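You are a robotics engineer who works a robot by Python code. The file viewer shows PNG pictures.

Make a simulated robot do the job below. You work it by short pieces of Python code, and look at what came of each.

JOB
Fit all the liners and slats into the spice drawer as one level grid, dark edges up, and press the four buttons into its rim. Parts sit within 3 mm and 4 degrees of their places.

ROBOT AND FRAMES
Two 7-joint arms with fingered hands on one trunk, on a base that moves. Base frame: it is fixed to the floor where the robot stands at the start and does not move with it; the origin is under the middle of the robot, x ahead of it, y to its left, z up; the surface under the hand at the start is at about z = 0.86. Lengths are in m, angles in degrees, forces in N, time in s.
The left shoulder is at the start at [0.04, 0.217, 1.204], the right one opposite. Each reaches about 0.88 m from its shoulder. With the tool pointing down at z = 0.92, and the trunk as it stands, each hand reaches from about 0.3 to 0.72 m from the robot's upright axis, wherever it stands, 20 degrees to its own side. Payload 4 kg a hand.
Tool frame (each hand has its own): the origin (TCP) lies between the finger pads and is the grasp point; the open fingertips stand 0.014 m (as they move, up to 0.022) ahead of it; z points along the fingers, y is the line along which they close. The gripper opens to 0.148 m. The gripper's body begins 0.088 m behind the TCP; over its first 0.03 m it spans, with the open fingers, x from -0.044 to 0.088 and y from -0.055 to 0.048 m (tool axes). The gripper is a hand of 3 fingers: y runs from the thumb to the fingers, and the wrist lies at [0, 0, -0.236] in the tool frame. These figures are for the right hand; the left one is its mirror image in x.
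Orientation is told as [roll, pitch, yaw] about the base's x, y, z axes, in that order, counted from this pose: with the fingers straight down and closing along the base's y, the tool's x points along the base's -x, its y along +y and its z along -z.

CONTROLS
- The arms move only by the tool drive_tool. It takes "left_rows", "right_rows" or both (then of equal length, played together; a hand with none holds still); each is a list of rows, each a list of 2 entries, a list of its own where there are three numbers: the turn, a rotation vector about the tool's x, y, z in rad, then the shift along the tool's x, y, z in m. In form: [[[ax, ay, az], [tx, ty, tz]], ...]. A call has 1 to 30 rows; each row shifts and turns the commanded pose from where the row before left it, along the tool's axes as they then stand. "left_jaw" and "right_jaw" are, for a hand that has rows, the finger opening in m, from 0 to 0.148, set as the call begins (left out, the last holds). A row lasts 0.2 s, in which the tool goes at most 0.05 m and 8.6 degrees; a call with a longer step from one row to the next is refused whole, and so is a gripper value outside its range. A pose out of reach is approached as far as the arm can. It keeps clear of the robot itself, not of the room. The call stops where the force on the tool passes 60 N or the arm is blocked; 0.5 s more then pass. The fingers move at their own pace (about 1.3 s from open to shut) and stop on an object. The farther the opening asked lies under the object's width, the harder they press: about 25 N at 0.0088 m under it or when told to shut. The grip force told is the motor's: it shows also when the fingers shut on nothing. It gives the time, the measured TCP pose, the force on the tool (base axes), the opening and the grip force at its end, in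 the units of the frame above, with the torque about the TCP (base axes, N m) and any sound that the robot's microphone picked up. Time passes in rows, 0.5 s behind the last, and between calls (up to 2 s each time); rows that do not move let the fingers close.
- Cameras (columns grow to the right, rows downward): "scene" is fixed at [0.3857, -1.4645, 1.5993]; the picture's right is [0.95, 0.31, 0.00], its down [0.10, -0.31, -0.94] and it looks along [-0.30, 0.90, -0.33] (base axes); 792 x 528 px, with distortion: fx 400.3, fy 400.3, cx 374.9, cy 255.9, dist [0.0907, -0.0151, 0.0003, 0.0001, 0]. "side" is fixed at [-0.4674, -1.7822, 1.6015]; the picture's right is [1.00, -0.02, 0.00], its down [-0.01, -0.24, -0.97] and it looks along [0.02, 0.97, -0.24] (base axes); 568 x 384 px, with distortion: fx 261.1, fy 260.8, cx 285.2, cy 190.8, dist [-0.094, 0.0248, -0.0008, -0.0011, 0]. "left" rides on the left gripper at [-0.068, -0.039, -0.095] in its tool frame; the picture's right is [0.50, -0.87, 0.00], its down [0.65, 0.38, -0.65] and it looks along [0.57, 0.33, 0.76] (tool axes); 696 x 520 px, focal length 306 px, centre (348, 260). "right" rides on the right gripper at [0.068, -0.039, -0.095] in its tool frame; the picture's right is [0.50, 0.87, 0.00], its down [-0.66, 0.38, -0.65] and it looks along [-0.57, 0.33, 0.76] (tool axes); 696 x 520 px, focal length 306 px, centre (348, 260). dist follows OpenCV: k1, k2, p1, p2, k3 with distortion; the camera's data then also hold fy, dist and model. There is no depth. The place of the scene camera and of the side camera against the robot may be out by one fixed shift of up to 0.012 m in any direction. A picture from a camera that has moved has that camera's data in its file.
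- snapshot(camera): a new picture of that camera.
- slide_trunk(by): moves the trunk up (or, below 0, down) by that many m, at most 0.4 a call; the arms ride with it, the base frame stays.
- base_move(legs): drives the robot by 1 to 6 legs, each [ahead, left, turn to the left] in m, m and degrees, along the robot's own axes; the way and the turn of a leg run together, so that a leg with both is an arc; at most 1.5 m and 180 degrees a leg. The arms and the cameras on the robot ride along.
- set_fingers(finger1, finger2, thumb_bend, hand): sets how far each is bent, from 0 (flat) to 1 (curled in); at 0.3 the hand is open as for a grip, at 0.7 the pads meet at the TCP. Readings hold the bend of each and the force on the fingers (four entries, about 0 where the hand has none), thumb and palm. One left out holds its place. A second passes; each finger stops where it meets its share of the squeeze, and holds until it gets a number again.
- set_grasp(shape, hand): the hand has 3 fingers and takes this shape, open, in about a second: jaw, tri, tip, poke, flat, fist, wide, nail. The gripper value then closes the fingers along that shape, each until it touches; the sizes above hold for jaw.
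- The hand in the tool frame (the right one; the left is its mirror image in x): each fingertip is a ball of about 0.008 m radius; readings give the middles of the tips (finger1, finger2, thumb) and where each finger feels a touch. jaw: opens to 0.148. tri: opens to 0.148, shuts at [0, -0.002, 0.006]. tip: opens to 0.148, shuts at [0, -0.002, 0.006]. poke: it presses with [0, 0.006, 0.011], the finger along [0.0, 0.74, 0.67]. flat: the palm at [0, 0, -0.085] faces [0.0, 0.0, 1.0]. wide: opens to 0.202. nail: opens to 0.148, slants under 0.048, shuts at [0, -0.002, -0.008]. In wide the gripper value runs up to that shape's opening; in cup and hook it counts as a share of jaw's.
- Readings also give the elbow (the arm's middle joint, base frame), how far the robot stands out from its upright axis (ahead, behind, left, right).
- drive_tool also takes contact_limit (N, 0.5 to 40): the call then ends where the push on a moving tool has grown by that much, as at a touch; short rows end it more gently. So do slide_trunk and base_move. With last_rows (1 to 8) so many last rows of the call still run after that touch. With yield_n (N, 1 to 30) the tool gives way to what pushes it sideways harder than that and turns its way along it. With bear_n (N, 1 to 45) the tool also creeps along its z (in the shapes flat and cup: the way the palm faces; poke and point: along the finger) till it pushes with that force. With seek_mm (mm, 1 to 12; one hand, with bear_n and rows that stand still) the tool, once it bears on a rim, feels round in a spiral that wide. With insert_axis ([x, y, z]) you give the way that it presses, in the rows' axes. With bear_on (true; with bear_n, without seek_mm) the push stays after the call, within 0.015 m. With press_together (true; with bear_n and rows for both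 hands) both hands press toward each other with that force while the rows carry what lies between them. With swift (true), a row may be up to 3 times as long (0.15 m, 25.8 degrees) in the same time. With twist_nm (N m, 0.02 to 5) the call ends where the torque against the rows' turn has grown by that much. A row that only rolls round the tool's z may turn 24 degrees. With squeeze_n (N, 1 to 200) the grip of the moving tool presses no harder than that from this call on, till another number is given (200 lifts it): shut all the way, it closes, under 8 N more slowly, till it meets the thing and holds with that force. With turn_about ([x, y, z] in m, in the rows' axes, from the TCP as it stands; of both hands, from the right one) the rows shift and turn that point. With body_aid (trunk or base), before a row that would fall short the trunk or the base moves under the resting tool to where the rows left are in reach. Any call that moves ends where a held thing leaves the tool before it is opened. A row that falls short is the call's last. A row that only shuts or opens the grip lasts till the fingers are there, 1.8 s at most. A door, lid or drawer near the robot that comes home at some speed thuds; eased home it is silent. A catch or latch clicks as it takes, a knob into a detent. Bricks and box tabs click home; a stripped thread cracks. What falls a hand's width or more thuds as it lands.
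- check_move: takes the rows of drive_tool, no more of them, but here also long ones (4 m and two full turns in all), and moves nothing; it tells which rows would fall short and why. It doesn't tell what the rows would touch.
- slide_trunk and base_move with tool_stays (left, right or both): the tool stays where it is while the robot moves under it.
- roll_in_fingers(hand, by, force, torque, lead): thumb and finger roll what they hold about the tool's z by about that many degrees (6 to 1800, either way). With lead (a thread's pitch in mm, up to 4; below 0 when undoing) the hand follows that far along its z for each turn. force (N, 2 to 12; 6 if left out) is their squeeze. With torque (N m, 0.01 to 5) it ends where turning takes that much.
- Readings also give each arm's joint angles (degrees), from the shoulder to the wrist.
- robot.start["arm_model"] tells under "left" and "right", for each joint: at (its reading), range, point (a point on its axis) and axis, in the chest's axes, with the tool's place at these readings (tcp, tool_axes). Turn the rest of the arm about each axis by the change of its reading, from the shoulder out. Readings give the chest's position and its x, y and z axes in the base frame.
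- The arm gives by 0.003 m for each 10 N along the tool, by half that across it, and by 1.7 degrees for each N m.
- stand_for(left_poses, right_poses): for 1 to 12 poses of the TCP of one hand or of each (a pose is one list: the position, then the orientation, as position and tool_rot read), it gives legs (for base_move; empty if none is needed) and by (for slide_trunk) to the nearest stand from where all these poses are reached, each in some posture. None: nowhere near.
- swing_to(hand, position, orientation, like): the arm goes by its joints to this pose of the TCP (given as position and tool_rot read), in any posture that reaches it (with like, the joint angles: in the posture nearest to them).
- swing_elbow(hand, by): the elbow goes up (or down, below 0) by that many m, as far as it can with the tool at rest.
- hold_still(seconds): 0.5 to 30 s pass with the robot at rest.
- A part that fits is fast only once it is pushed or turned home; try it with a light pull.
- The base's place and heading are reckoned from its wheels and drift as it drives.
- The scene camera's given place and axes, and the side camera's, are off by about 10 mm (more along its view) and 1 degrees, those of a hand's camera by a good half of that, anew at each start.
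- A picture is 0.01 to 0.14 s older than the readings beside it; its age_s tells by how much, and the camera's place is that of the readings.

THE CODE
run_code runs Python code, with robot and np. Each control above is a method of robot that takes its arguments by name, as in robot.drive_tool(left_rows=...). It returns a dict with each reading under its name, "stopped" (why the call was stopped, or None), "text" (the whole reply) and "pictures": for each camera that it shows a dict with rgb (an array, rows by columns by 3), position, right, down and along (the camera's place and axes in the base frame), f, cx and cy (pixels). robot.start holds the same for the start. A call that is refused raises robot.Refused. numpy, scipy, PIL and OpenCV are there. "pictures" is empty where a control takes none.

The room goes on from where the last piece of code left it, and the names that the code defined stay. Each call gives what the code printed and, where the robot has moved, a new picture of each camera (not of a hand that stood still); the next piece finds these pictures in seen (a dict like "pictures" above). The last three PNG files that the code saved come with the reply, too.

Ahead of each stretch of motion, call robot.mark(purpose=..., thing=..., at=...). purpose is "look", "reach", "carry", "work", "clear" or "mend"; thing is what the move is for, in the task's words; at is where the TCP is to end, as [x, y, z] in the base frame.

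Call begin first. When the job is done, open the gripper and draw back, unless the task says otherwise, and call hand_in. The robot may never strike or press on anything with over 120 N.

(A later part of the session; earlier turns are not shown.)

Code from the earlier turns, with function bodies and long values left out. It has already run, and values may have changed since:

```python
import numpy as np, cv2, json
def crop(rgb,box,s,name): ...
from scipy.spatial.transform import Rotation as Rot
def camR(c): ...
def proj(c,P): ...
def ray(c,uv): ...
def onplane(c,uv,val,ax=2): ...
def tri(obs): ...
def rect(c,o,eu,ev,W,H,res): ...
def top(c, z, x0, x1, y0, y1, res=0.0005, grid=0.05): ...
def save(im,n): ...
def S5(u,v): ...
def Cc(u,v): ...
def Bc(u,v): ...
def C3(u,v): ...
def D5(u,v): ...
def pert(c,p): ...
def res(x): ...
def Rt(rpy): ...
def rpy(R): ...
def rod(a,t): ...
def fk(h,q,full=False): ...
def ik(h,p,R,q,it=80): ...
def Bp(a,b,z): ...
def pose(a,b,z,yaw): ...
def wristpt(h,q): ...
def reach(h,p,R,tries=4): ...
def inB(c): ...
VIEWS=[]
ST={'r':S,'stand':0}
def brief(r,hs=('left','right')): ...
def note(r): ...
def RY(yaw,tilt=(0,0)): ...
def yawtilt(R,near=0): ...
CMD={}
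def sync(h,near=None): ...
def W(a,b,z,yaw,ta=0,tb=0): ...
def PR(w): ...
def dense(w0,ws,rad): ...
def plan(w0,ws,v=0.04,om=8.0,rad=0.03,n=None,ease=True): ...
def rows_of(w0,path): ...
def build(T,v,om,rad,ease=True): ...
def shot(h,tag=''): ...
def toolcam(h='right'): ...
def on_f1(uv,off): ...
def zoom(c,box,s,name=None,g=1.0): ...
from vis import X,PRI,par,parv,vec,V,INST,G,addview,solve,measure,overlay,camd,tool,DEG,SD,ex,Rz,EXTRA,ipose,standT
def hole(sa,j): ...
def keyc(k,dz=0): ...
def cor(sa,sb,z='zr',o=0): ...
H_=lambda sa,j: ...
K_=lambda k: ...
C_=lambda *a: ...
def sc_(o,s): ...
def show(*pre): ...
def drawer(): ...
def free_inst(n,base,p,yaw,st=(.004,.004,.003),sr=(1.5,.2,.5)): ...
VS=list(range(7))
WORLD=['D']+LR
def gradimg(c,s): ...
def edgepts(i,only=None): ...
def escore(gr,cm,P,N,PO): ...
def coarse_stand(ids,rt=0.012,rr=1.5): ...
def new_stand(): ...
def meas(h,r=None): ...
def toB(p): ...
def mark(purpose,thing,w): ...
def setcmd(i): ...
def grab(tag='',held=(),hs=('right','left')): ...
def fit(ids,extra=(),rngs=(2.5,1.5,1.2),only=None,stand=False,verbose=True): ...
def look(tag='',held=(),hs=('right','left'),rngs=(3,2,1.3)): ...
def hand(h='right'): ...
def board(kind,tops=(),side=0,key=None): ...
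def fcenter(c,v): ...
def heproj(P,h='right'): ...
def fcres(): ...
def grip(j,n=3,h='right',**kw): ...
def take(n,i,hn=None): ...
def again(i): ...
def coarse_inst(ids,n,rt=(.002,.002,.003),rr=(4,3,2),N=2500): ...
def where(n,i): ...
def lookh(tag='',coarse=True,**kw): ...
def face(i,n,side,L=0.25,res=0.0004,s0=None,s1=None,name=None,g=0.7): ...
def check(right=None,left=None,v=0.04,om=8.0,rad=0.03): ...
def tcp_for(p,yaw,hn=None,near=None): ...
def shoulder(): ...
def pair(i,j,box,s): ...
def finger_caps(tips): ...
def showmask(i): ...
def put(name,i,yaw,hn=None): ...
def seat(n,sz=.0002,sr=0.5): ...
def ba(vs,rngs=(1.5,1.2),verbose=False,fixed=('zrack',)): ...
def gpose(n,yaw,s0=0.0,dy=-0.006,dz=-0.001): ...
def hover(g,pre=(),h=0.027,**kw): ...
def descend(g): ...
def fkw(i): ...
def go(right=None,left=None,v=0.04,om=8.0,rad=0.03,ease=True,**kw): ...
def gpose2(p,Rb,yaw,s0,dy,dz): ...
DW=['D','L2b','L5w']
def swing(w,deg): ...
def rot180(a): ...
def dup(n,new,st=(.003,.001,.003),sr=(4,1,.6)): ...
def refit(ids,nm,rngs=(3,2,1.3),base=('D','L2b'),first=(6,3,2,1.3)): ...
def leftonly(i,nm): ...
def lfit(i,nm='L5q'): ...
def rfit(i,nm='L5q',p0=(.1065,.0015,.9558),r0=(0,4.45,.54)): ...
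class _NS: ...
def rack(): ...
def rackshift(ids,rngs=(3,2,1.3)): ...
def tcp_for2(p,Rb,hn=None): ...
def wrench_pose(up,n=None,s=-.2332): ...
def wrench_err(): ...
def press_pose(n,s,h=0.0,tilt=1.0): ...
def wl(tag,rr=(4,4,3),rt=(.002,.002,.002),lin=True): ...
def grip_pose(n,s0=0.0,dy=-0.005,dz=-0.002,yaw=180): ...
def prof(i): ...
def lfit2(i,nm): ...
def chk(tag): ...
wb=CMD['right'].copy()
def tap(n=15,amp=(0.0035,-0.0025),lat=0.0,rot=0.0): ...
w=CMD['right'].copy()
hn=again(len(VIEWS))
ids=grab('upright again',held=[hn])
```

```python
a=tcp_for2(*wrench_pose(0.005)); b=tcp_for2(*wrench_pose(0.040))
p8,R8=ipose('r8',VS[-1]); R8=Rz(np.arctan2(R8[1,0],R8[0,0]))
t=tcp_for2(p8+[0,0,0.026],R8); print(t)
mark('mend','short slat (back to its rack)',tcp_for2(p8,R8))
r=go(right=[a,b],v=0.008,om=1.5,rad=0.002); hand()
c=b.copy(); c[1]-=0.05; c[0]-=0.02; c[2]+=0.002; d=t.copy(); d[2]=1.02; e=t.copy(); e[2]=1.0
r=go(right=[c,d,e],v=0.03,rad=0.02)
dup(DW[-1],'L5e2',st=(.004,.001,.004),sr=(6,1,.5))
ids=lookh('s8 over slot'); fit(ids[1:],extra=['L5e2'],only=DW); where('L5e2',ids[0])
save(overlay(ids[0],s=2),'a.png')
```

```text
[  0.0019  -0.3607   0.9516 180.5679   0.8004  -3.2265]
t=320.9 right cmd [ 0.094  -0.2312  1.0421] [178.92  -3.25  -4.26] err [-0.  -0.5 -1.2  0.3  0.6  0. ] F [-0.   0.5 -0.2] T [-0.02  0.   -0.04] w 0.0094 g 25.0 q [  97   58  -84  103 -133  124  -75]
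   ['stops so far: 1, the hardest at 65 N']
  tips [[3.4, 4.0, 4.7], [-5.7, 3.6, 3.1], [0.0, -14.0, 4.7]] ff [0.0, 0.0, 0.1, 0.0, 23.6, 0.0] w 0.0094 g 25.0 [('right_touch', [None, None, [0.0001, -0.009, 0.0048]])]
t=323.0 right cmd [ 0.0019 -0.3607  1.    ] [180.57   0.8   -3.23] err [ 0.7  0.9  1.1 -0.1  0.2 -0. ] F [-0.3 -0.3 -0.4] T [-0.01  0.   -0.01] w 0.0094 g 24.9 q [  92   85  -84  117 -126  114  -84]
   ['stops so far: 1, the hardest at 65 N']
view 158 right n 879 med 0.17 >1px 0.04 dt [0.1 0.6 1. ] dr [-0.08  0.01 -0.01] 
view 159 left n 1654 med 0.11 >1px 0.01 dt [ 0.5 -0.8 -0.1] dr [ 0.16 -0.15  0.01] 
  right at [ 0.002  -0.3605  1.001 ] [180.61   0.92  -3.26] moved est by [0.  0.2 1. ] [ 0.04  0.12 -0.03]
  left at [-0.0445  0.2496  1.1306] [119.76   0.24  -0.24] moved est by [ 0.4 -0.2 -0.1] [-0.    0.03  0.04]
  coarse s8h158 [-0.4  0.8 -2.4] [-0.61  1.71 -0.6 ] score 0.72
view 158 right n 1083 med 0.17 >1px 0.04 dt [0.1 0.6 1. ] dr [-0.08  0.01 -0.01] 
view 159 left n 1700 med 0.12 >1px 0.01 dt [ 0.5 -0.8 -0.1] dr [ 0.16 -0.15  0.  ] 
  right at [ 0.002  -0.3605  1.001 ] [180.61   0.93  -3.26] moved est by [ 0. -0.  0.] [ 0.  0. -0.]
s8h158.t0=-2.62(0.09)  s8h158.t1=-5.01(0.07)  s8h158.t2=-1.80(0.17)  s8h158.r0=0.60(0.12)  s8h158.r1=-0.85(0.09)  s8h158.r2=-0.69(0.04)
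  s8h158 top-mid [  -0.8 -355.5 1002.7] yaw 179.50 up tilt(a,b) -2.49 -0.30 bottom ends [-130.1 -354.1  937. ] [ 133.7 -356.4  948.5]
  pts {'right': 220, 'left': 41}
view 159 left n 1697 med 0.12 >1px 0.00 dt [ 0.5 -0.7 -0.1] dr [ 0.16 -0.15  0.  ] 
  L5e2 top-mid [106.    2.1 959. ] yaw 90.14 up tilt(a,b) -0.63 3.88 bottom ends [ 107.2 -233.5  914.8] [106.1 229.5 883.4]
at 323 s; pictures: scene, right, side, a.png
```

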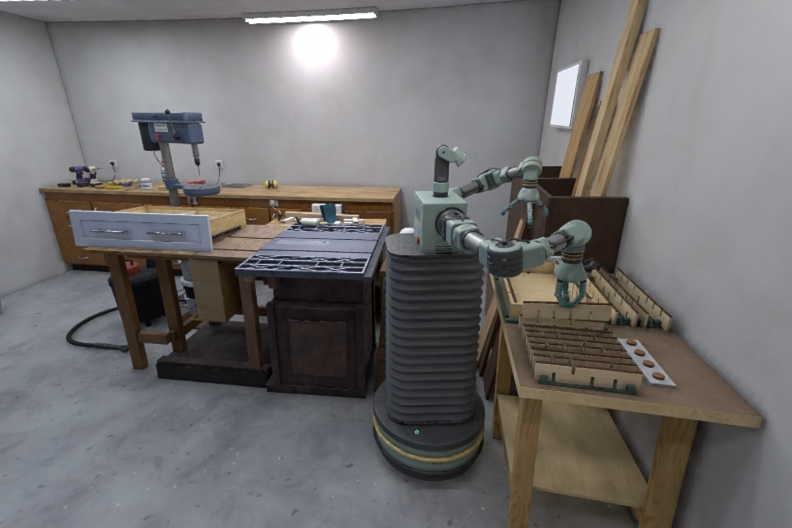

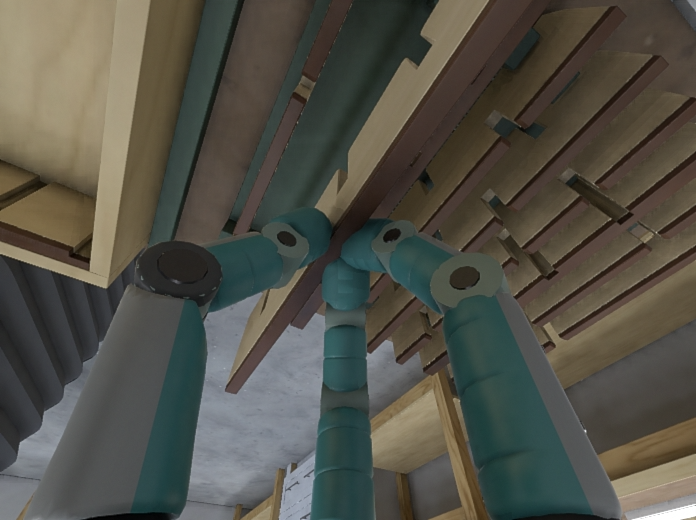

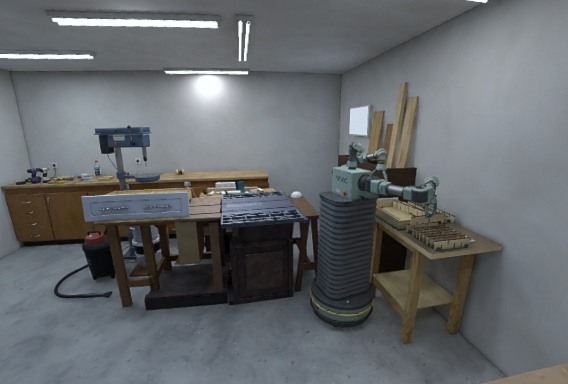

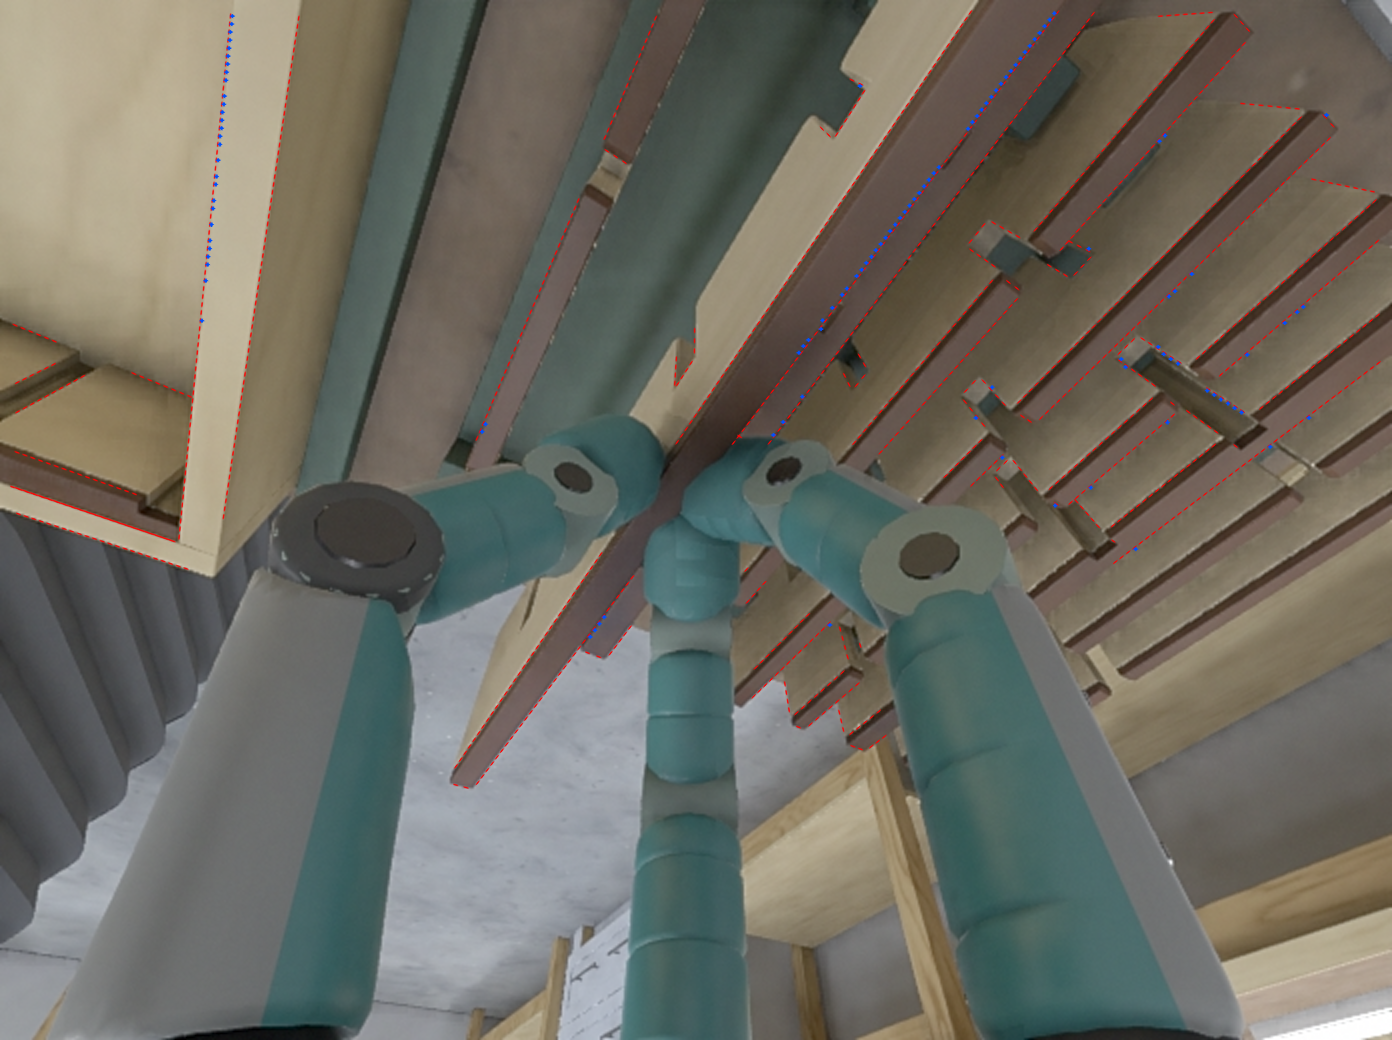

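```python
def err_to(p,Rb,L=.11):
    q,Q=ipose(ST['held'],ST['ids'][0]); o=[(q+Q@[s*L,0,-.06]-(p+Rb@[s*L,0,-.06]))*1e3 for s in (-1,1)]; o.sort(key=lambda e:0)
    print('  err top-mid',((q-p)*1e3).round(1),'bottom -s',o[0].round(1),'+s',o[1].round(1),'rot',(Rot.from_matrix(Q@Rb.T).as_rotvec()/DEG).round(2)); return np.array(o)
t=tcp_for2(p8+[0,0,0.023],R8); m=t.copy(); m[2]+=0.03
r=go(right=[m,t],v=0.015,om=1.5,rad=0.005,still=1)
ids=lookh('s8 at slot',coarse=False); err_to(p8,R8)
```

```text
t=324.5 right cmd [ 0.0023 -0.3603  0.9499] [181.01   0.63  -0.77] err [ 0.5 -1.1 -1.3  0.   0.1 -0.2] F [-0.5 -0.9 -0.8] T [-0.03  0.02  0.01] w 0.0094 g 24.9 q [  85   84  -87  115 -125  105  -80]
   ['stops so far: 1, the hardest at 65 N']
view 160 right n 825 med 0.24 >1px 0.05 dt [-0.2  1.4  1.3] dr [-0.06  0.01  0.1 ] 
view 161 left n 1707 med 0.11 >1px 0.01 dt [ 0.6 -0.7 -0.1] dr [ 0.13 -0.13  0.01] 
  right at [ 0.0025 -0.3613  0.9488] [181.     0.64  -0.96] moved est by [ 0.2 -1.  -1.1] [-0.01  0.01 -0.19]
  left at [-0.0447  0.2495  1.1307] [119.74   0.23  -0.25] moved est by [-0.2 -0.1  0.2] [-0.01 -0.01 -0.01]
view 160 right n 1008 med 0.19 >1px 0.01 dt [-0.2  1.4  1.3] dr [-0.06 -0.01  0.1 ] 
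view 161 left n 1740 med 0.11 >1px 0.00 dt [ 0.6 -0.7 -0.1] dr [ 0.14 -0.13  0.01] 
  right at [ 0.0025 -0.3613  0.9489] [181.01   0.65  -0.97] moved est by [-0.  0.  0.] [ 0.01  0.01 -0.02]
s8h160.t0=-2.93(0.10)  s8h160.t1=-5.31(0.07)  s8h160.t2=-2.64(0.16)  s8h160.r0=0.83(0.12)  s8h160.r1=-0.39(0.09)  s8h160.r2=-0.58(0.04)
  s8h160 top-mid [  -0.6 -356.   951.5] yaw -179.98 up tilt(a,b) -0.67 0.21 bottom ends [-131.9 -356.3  890. ] [ 132.1 -356.2  893. ]
  pts {'right': 213, 'left': 41}
  err top-mid [-0.1 -0.7 22.8] bottom -s [ 0.5 -0.7 24.1] +s [ 0.6 -1.1 21.5] rot [-0.21 -0.67  0.1 ]
at 325 s; pictures: scene, right, side
```

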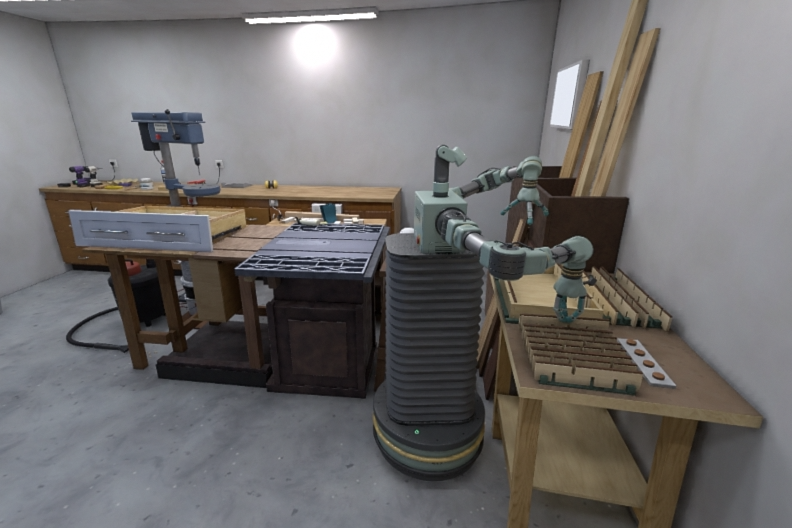

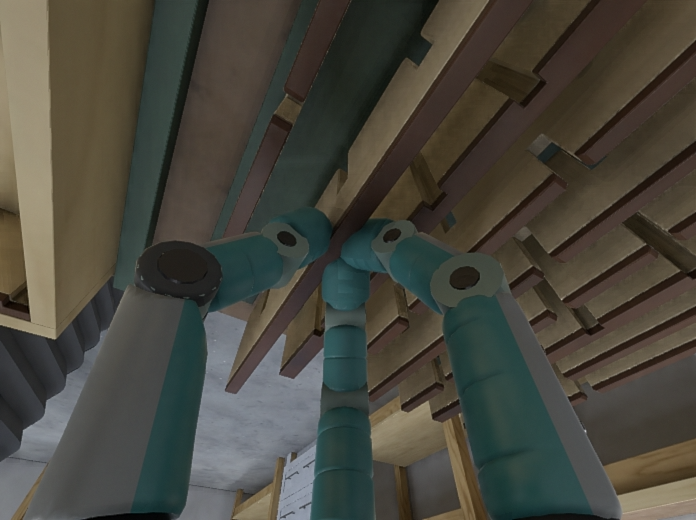

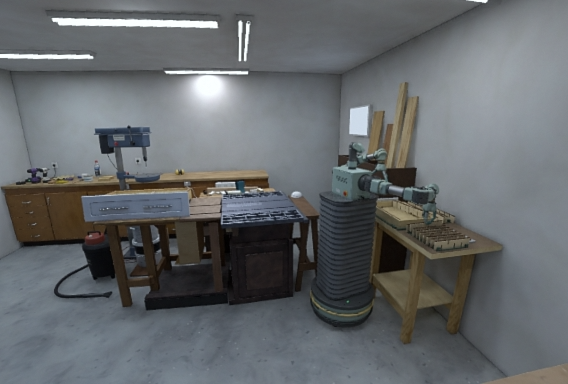

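```python
a=tcp_for2(p8+[0,0,0.019],R8); b=tcp_for2(p8+[0,0,0.0005],R8)
r=go(right=[a,b],v=0.004,om=1.0,rad=0.002,contact_limit=2.5,still=1)
ids=lookh('s8 in slot',coarse=True); err_to(p8,R8)
```

```text
t=326.7 right cmd [ 0.0026 -0.3606  0.9265] [180.9    0.85  -0.31] err [ 1.9  1.3 -1.   0.   0.3  0.1] F [-0.1  0.1 -1. ] T [-0.04  0.02  0.  ] w 0.0094 g 25.0 q [  82   84  -88  114 -124  101  -79]
   ['stops so far: 1, the hardest at 65 N']
view 162 right n 706 med 0.23 >1px 0.07 dt [-1.   0.6  0.2] dr [-0.08 -0.05  0.05] 
view 163 left n 1728 med 0.11 >1px 0.01 dt [ 0.7 -0.6 -0.1] dr [ 0.13 -0.12  0.01] 
  right at [ 0.0032 -0.3599  0.9264] [181.05   1.05  -0.35] moved est by [ 0.6  0.7 -0.1] [ 0.15  0.2  -0.04]
  left at [-0.0447  0.2497  1.1308] [119.75   0.21  -0.24] moved est by [-0.   0.2  0. ] [ 0.01 -0.01  0.01]
  coarse s8h162 [-0.5  0.3 -1. ] [-0.28 -0.07 -0.15] score 0.78
view 162 right n 893 med 0.19 >1px 0.02 dt [-1.1  0.7  0.2] dr [-0.1  -0.03  0.03] 
view 163 left n 1751 med 0.11 >1px 0.00 dt [ 0.7 -0.6 -0.1] dr [ 0.13 -0.12  0.01] 
  right at [ 0.0031 -0.3599  0.9264] [181.03   1.03  -0.34] moved est by [-0.1  0.  -0. ] [-0.02 -0.02  0.01]
s8h162.t0=-1.93(0.13)  s8h162.t1=-5.29(0.07)  s8h162.t2=-2.70(0.15)  s8h162.r0=0.74(0.12)  s8h162.r1=-0.56(0.08)  s8h162.r2=-0.73(0.04)
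  s8h162 top-mid [   1.1 -354.7  929.2] yaw 179.89 up tilt(a,b) 0.15 -0.27 bottom ends [-131.1 -354.1  869.5] [ 132.9 -354.6  868.8]
  pts {'right': 222, 'left': 31}
  err top-mid [1.5 0.7 0.5] bottom -s [1.4 0.9 0.2] +s [1.4 1.  0.8] rot [ 0.27  0.15 -0.02]
at 327 s; pictures: scene, right, side
```

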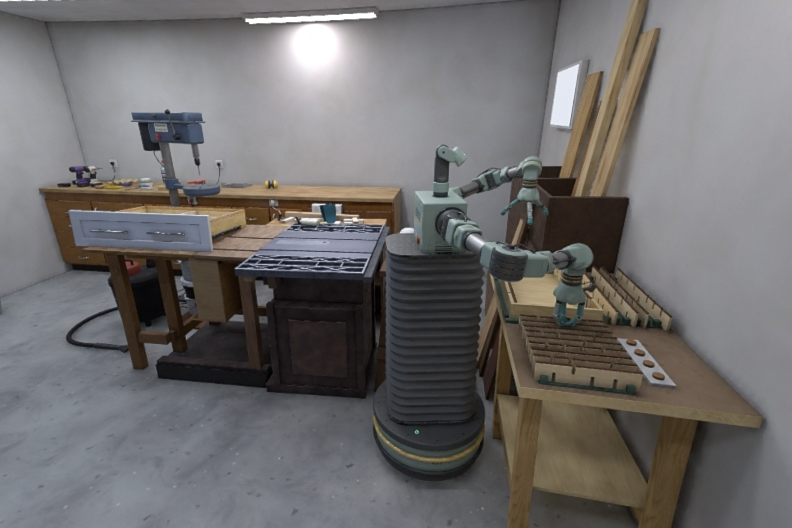

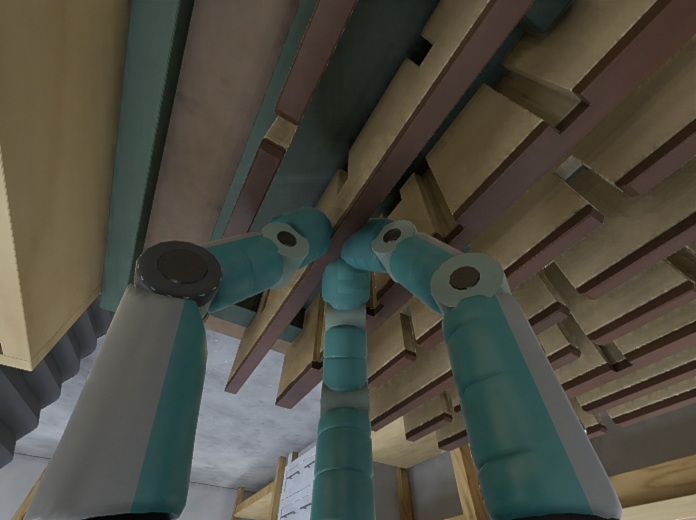

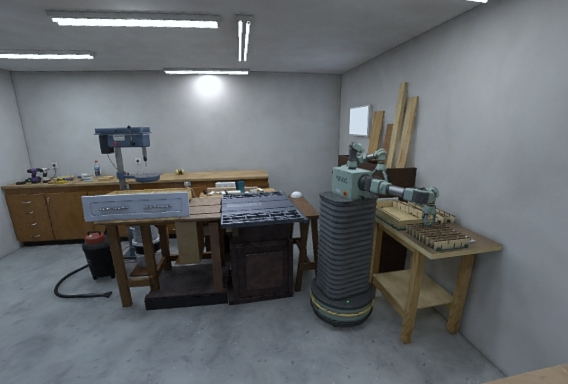

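```python
q,Q=ipose(ST['held'],ids[0]); ST['held']=None; free_inst('r8','s8',[q[0],q[1],.929],180,st=(.002,.001,.0005),sr=(1.5,.1,.4)); WORLD.append('r8')
w=CMD['right'].copy(); u=w.copy(); u[2]+=0.035
mark('clear','short slat (back to its rack)',u)
grip(0.021,3)
r=go(right=[u],v=0.015)
hv=W(.1125,-.195,.994,270.1)
mark('mend','far long liner',hv)
pth=[W(.01,-.345,1.0,190),W(.10,-.215,1.005,260),hv]
r=go(right=pth,right_jaw=0.030,still=1); hand()
dup(DW[-1],'L5e3',st=(.002,.001,.002),sr=(3,.3,.2))
ids=look('over high end again'); fit(ids,extra=['L5e3'],only=DW); setcmd(ids[0]); where('L5e3',ids[0])
save(overlay(ids[0],s=2),'a.png')
```

```text
t=328.2 None F [-1.   0.7  0. ] T [0.03 0.01 0.  ]
  tips [[14.5, 8.2, 6.3], [-15.6, 8.6, 6.0], [-0.1, -18.3, 5.5]] ff [0.1, 0.0, 0.1, 0.0, 0.1, 0.0] w 0.0194 g 0.0 []
t=329.6 right cmd [ 0.0031 -0.3599  0.9614] [181.03   1.03  -0.34] err [ 1.   0.6 -2.4 -0.1  0.1  0.1] F [-0.2  0.  -0.7] T [ 0.01 -0.    0.01] w 0.0199 g 0.1 q [  86   84  -86  114 -124  108  -82]
   ['stops so far: 1, the hardest at 65 N']
t=332.9 right cmd [ 0.1125 -0.195   0.994 ] [270.1   0.    0. ] err [ 1.4 -0.4 -2.7  0.  -0.2  0.1] F [-0.6 -0.5 -0.1] T [ 0.01  0.01 -0.02] w 0.0289 g 0.0 q [  96   52  -94   96 -122  110 -160]
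   ['stops so far: 1, the hardest at 65 N']
  tips [[18.6, 10.9, 6.5], [-19.3, 12.2, 6.4], [-0.3, -22.9, 5.8]] ff [0.0, 0.0, 0.0, 0.0, 0.0, 0.1] w 0.0289 g 0.0 []
view 164 right n 1305 med 0.31 >1px 0.05 dt [1.  0.3 0.4] dr [-0.13 -0.01 -0.03] 
view 165 left n 1786 med 0.13 >1px 0.01 dt [ 0.7 -0.3  0.6] dr [ 0.09 -0.02 -0.  ] 
  right at [ 0.1144 -0.1952  0.9932] [270.07  -0.35   0.2 ] moved est by [ 1.9 -0.2 -0.8] [-0.03 -0.35  0.2 ]
  left at [-0.045   0.2499  1.1309] [119.74   0.21  -0.28] moved est by [-0.3  0.2  0.1] [-0.01 -0.01 -0.03]
view 164 right n 1304 med 0.34 >1px 0.04 dt [0.9 0.2 0.4] dr [-0.12 -0.03 -0.02] 
view 165 left n 1780 med 0.12 >1px 0.01 dt [ 0.7 -0.3  0.6] dr [ 0.09 -0.02 -0.01] 
  right at [ 0.1143 -0.1952  0.9932] [270.09  -0.35   0.18] moved est by [-0.1 -0.1 -0. ] [ 0.01  0.01 -0.02]
  L5e3 top-mid [106.    1.8 958.9] yaw 90.08 up tilt(a,b) -0.87 3.92 bottom ends [ 107.2 -233.8  914.9] [106.6 229.1 883.1]
at 333 s; pictures: scene, right, side, a.png
```

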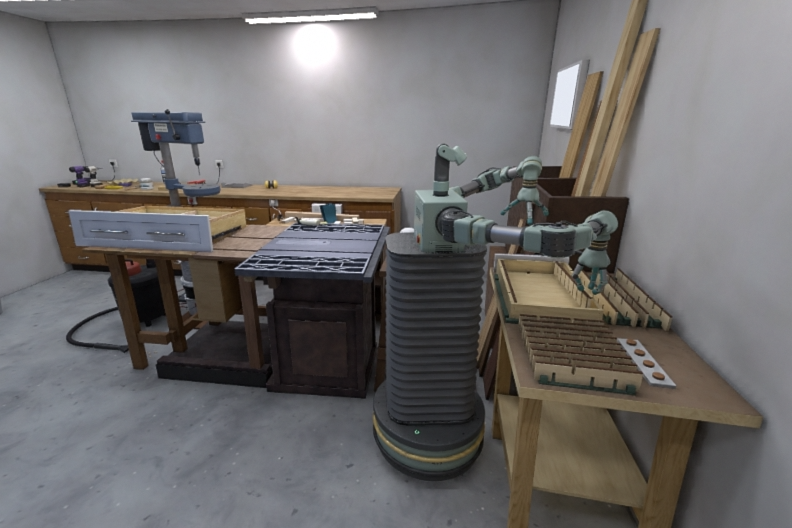

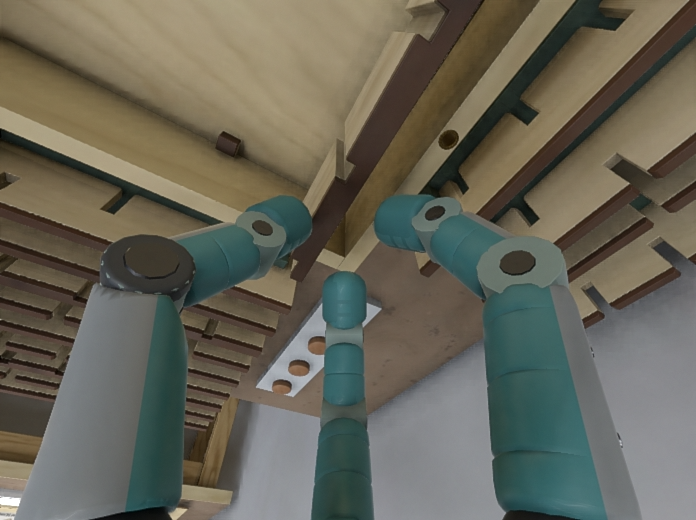

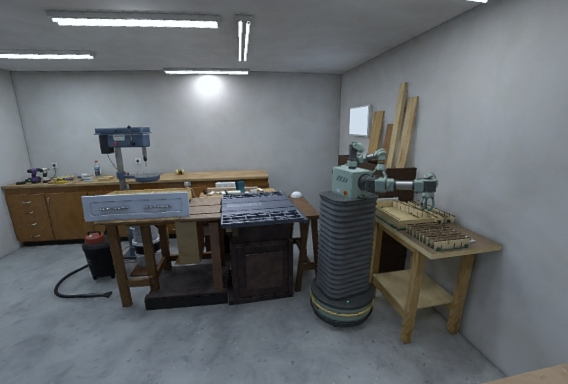

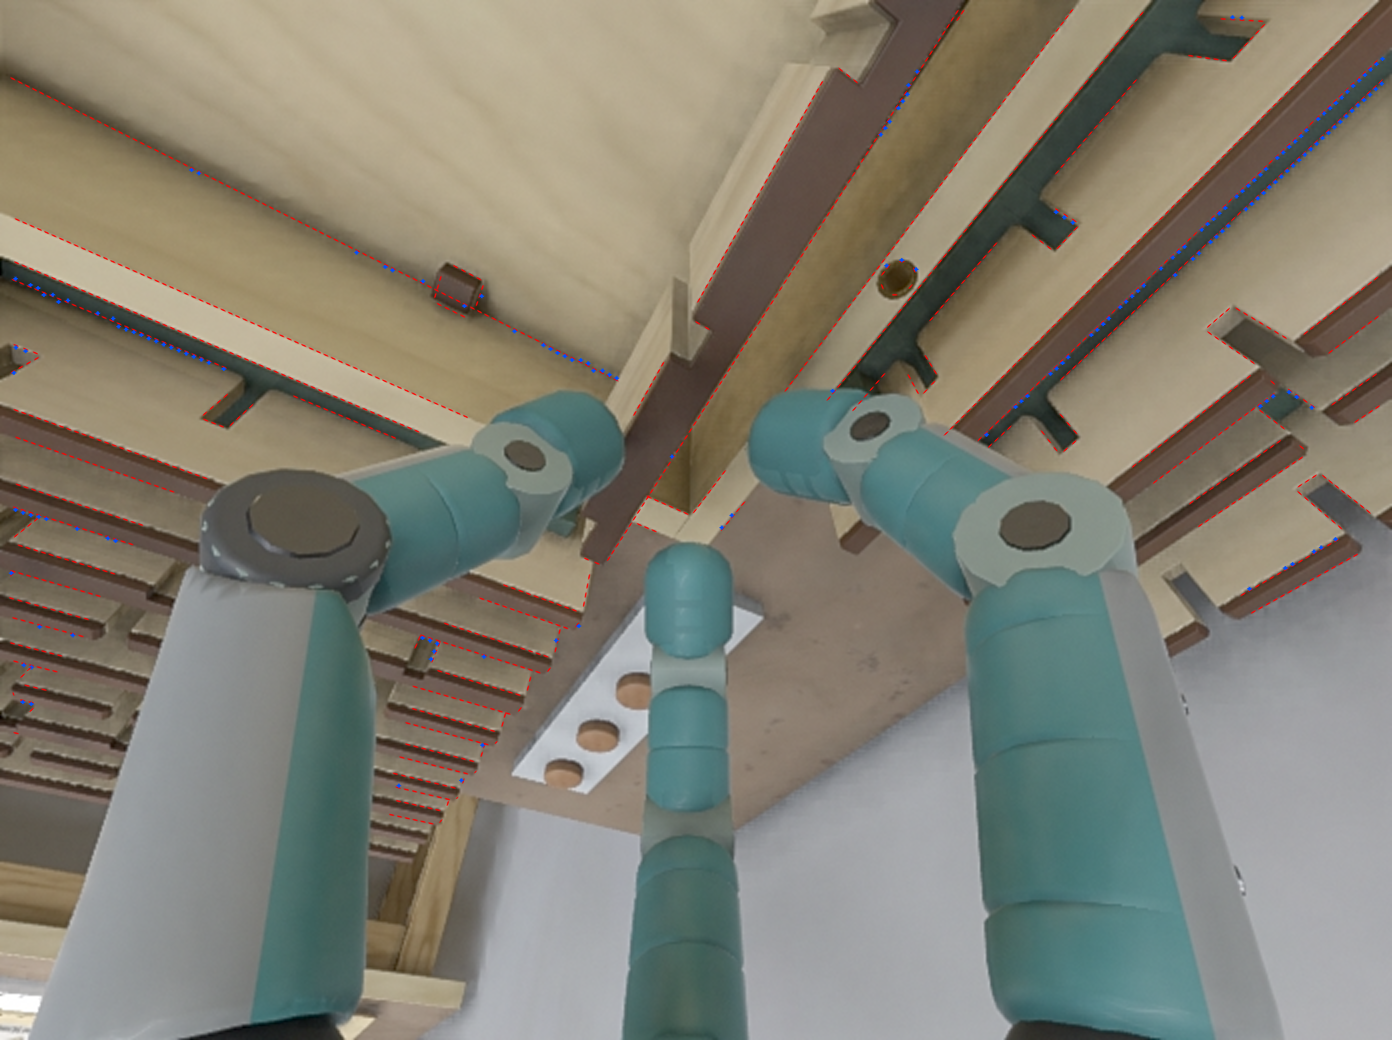

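```python
g=W(.1122,-.195,.949,270.1)
mark('mend','far long liner',g)
r=go(right=[W(.1122,-.195,.985,270.1),g],v=0.008,rad=0.003,contact_limit=5)
grip(0.0,3)
w=W(.0922,-.1947,.949,267.6)
r=go(right=[w],v=0.003,contact_limit=30,still=1); hand()
def ll(tag,guess=None,rr=(3,.6,.6),rt=(.001,.003,.003)):
    nm='L5f%d'%len(VIEWS); dup(DW[-1],nm,st=(.01,.002,.01),sr=(8,2,2))
    if guess is not None:
        for k,x in zip(('t0','t1','t2','r0','r1','r2'),guess): X[nm+'.'+k]=x*(DEG if k[0]=='r' else 1); PRI[nm+'.'+k]=(X[nm+'.'+k],PRI[nm+'.'+k][1])
    ids=grab(tag); fit(ids,only=[n for n in DW if n!=nm],rngs=(4,2,1.3),verbose=False)
    coarse_inst(ids,nm,rt=rt,rr=rr); fit(ids,extra=[nm],only=DW,rngs=(2.5,1.5,1.2)); VS.extend(ids); ST['ids']=ids; where(nm,ids[0]); return ids
ids=ll('swing 1',(.0955,.0018,.958,0,4.1,-2.4),rt=(.001,.005,.004),rr=(4,1,1.5)); save(overlay(ids[1],(280,60,600,520),s=2.5),'a.png')
```

```text
t=335.5 right cmd [ 0.1122 -0.195   0.949 ] [270.1   0.    0. ] err [ 0.9 -0.3  0.3  0.   0.3 -0.2] F [ 0.5 -0.3  0.6] T [-0.01  0.01  0.02] w 0.0289 g 0.1 q [  90   53  -94   97 -123  104 -157]
   ['stops so far: 1, the hardest at 65 N']
t=337.1 None F [ 0.5 -0.7 -0.4] T [-0.   -0.01  0.  ]
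  tips [[6.8, 4.8, 4.4], [-5.5, 4.8, 5.7], [0.2, -17.1, 5.4]] ff [0.0, 13.8, 0.1, 0.1, 12.8, 0.0] w 0.0124 g 25.5 [('right_touch', [None, [-0.0016, 0.0019, 0.0047], [-0.0002, -0.0112, 0.0049]])]
t=339.3 right cmd [ 0.0922 -0.1947  0.949 ] [267.6   0.    0. ] err [-1.2 -0.2 -1.   0.   0.2  0.1] F [-0.6 -1.6  0.2] T [-0.04 -0.01  0.03] w 0.0126 g 24.9 q [  90   55  -93  102 -124  105 -151]
   ['stops so far: 1, the hardest at 65 N']
  tips [[6.6, 6.4, 3.8], [-4.0, 6.1, 4.3], [-0.4, -16.3, 4.9]] ff [0.0, 0.0, 0.0, 0.0, 24.5, 0.0] w 0.0126 g 24.9 [('right_touch', [None, None, [0.0001, -0.0114, 0.0052]])]
  coarse L5f166 [-0.5  0.5 -0.1] [-1.15  0.15 -0.2 ] score 0.70
view 166 right n 565 med 0.20 >1px 0.01 dt [-0.2  0.5  1.4] dr [ 0.02 -0.05  0.03] 
view 167 left n 972 med 0.12 >1px 0.00 dt [ 0.5 -0.5  0.5] dr [ 0.11 -0.07  0.02] 
  L5f166 top-mid [ 94.7   1.6 958.6] yaw 87.36 up tilt(a,b) -1.44 4.30 bottom ends [  85.6 -234.   915.9] [106.9 228.2 881.7]
at 339 s; pictures: scene, right, side, a.png
```

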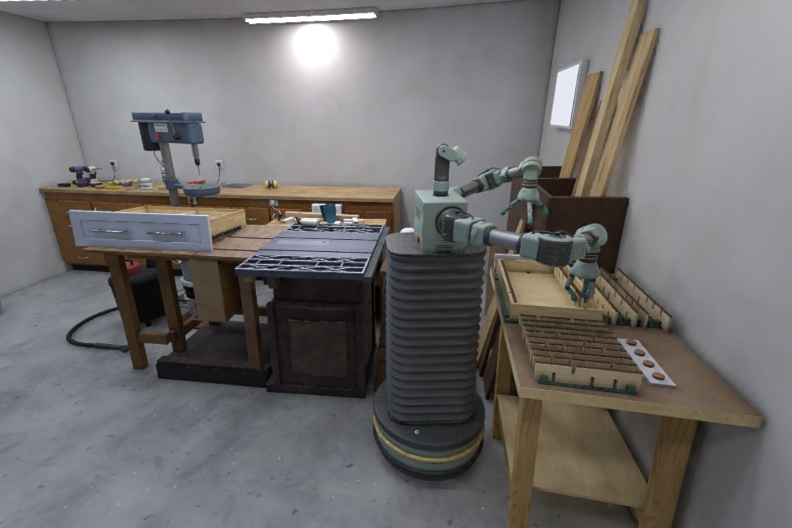

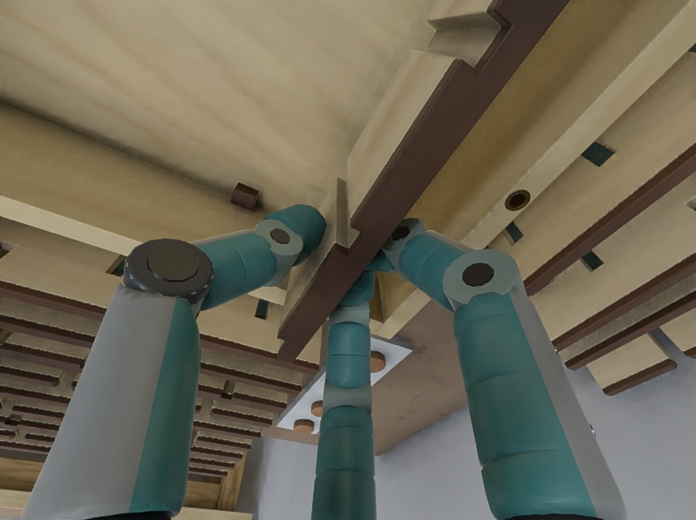

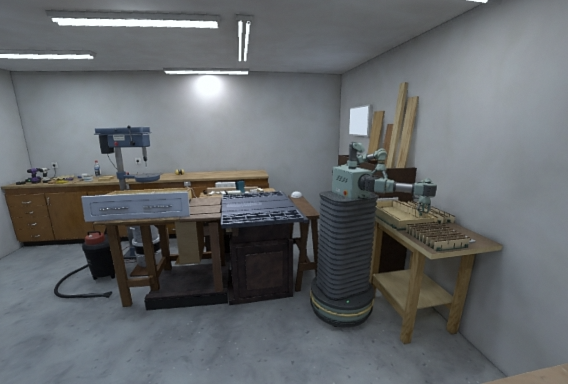

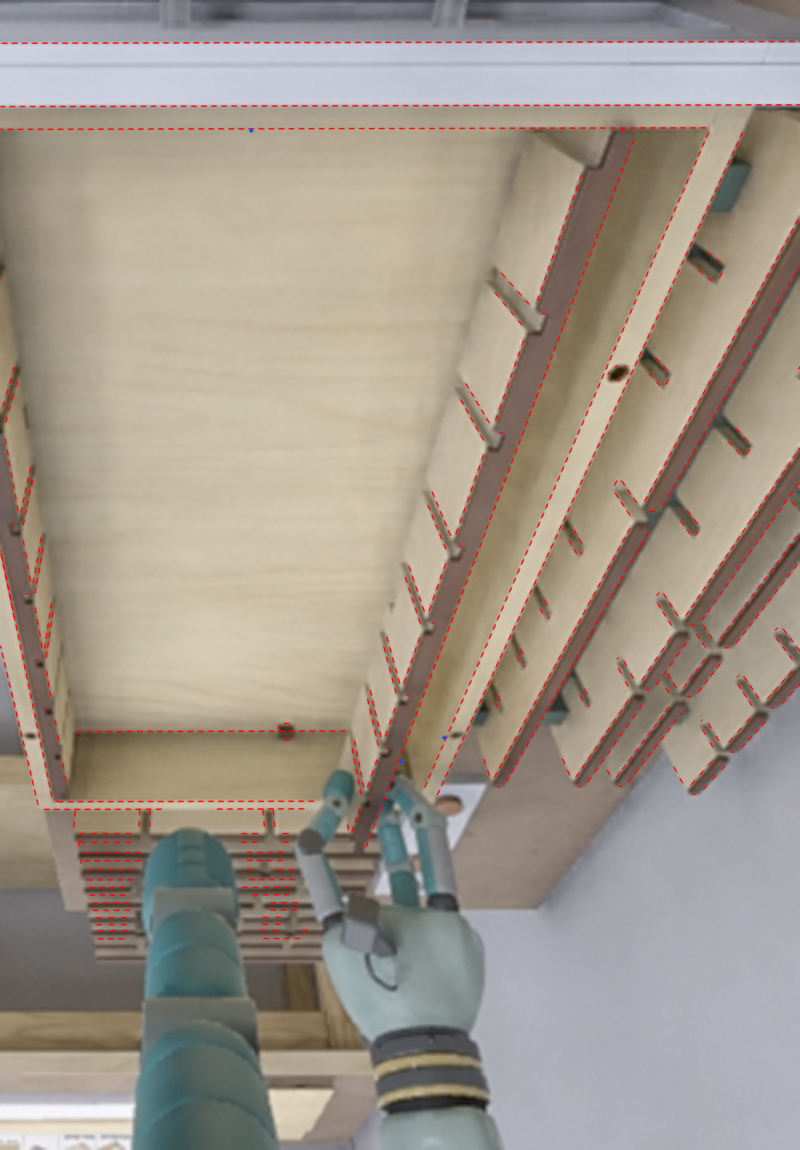

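```python
setcmd(ids[0]); w0=CMD['right'].copy()
a=w0.copy(); a[0]-=0.0175; a[1]+=0.0006; a[3]=265.0
b=a.copy(); b[2]-=0.020; b[1]+=0.0002
mark('mend','far long liner',b)
r=go(right=[a,b],v=0.004,rad=0.003,contact_limit=10,still=1); hand()
ids=ll('swing 2',(.0855,.0012,.947,-1,2.6,-4.95),rt=(.001,.003,.004),rr=(3,1,.8)); save(overlay(ids[1],(280,60,600,520),s=2.5),'a.png')
```

```text
right at [ 0.092  -0.1954  0.9485] [267.51   0.18  -0.08] moved est by [-0.2 -0.7 -0.5] [-0.09  0.18 -0.08]
t=342.0 right cmd [ 0.0745 -0.1946  0.9285] [265.     0.18  -0.08] err [-1.6  1.1 -0.8  0.1  0.   0.4] F [-1.4 -2.4  0.1] T [ 0.01  0.02 -0.01] w 0.0126 g 24.8 q [  87   56  -93  106 -125  103 -145]
   ['stops so far: 1, the hardest at 65 N']
  tips [[6.6, 6.4, 3.8], [-3.3, 5.7, 4.2], [-0.4, -16.3, 4.9]] ff [0.0, 0.0, 0.0, 0.0, 25.1, 0.0] w 0.0126 g 24.8 [('right_touch', [None, None, [0.0007, -0.012, 0.005]])]
  coarse L5f168 [-0.6  0.3 -3.4] [ 0.   -0.06  0.  ] score 0.71
view 168 right n 575 med 0.15 >1px 0.03 dt [0.4 1.6 0.4] dr [ 0.02 -0.05  0.02] 
view 169 left n 1001 med 0.12 >1px 0.01 dt [ 0.5 -0.5  0.6] dr [ 0.12 -0.09  0.02] 
  L5f168 top-mid [ 84.7   1.3 944.5] yaw 84.95 up tilt(a,b) -1.04 2.62 bottom ends [  65.4 -232.4  894.8] [106.2 229.4 874.4]
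at 342 s; pictures: scene, right, side, a.png
```

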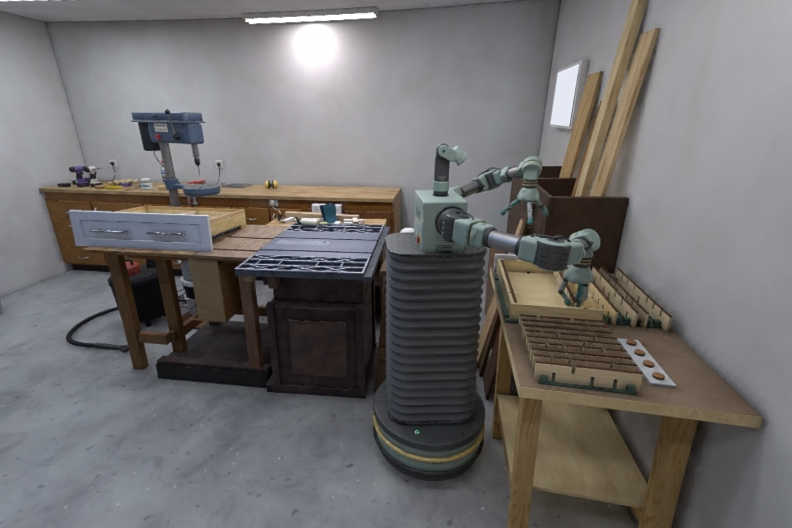

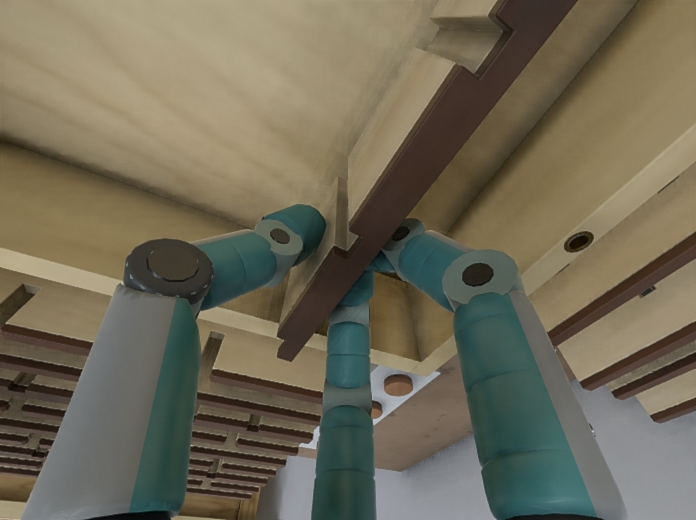

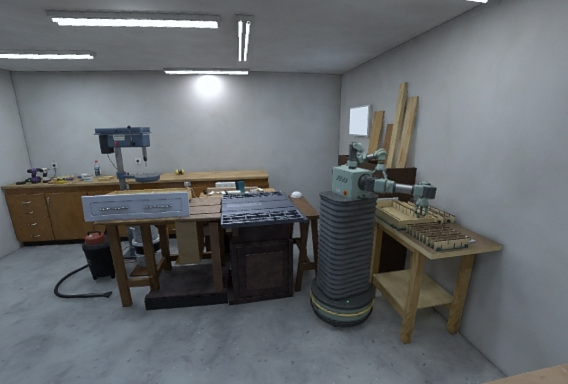

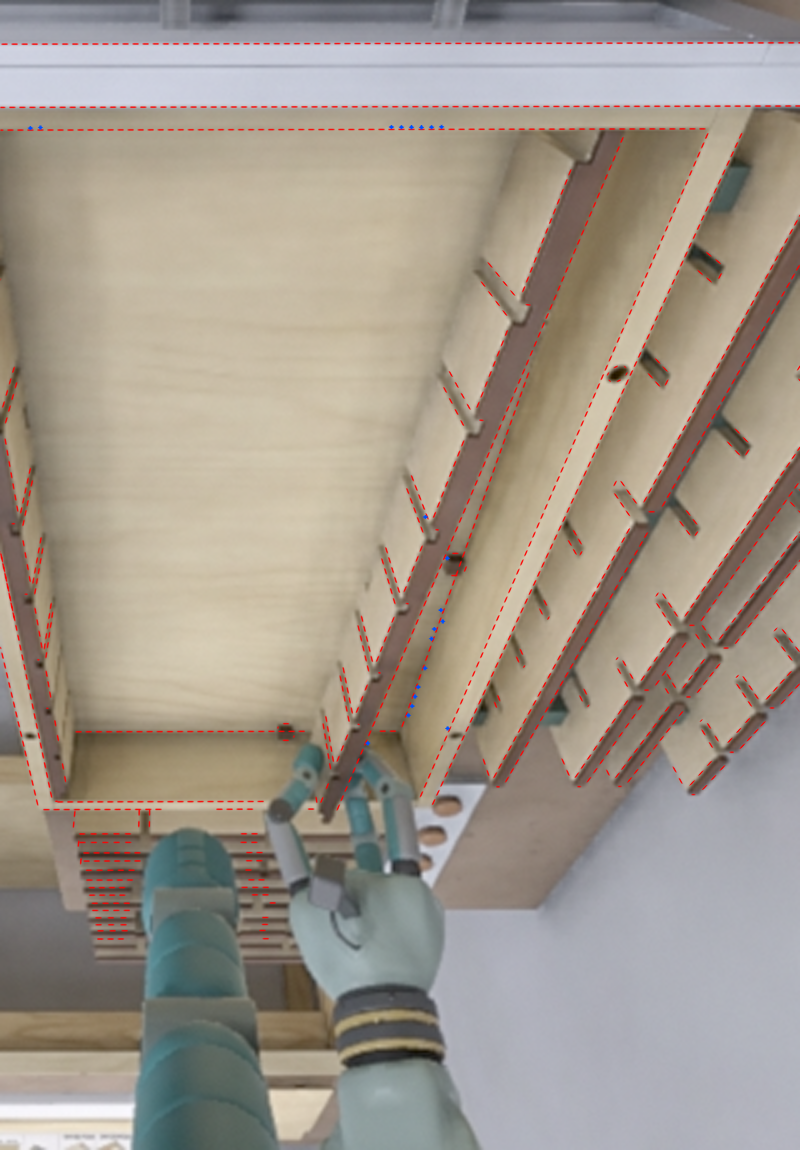

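```python
setcmd(ids[0]); w0=CMD['right'].copy()
a=w0.copy(); a[2]-=0.011; a[1]-=0.0008
b=a.copy(); b[2]-=0.0055; b[0]+=0.016; b[3]=267.1; b[1]-=0.0006
c=b.copy(); c[2]-=0.003
mark('mend','far long liner',c)
r=go(right=[a,b,c],v=0.004,rad=0.003,contact_limit=6,still=1); hand()
ids=ll('liner down',(.094,.0,.9355,-1,0,-2.95),rt=(.001,.003,.002),rr=(3,.5,.8)); save(overlay(ids[1],(280,60,600,520),s=2.5),'a.png')
```

```text
right at [ 0.0737 -0.1948  0.9285] [265.11   0.17   0.08] moved est by [-0.8 -0.2 -0. ] [ 0.11 -0.01  0.16]
t=344.5 right cmd [ 0.0897 -0.1962  0.909 ] [267.1    0.17   0.08] err [-0.2  1.8  2.   0.1 -0.  -0.2] F [-0.3 -0.7  1.1] T [ 0.06  0.04 -0.01] w 0.0126 g 25.4 q [  85   55  -93  102 -125  100 -148]
   ['stops so far: 1, the hardest at 65 N']
  tips [[6.6, 6.4, 3.8], [-3.3, 5.7, 4.2], [-0.4, -16.3, 4.9]] ff [0.0, 0.0, 0.0, 0.0, 25.2, 0.1] w 0.0126 g 25.4 [('right_touch', [None, None, [0.0005, -0.0116, 0.0055]])]
  coarse L5f170 [ 0.7  1.3 -0.7] [ 0.05 -0.   -0.02] score 0.65
view 170 right n 505 med 0.16 >1px 0.15 dt [ 0.1 -0.3  1.4] dr [-0.19  0.07  0.06] 
view 171 left n 1006 med 0.13 >1px 0.01 dt [ 0.5 -0.5  0.6] dr [ 0.13 -0.06  0.02] 
  L5f170 top-mid [ 93.7   0.1 934.4] yaw 87.19 up tilt(a,b) -1.01 0.13 bottom ends [  83.4 -231.8  874.8] [106.1 231.7 874.1]
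at 344 s; pictures: scene, right, side, a.png
```

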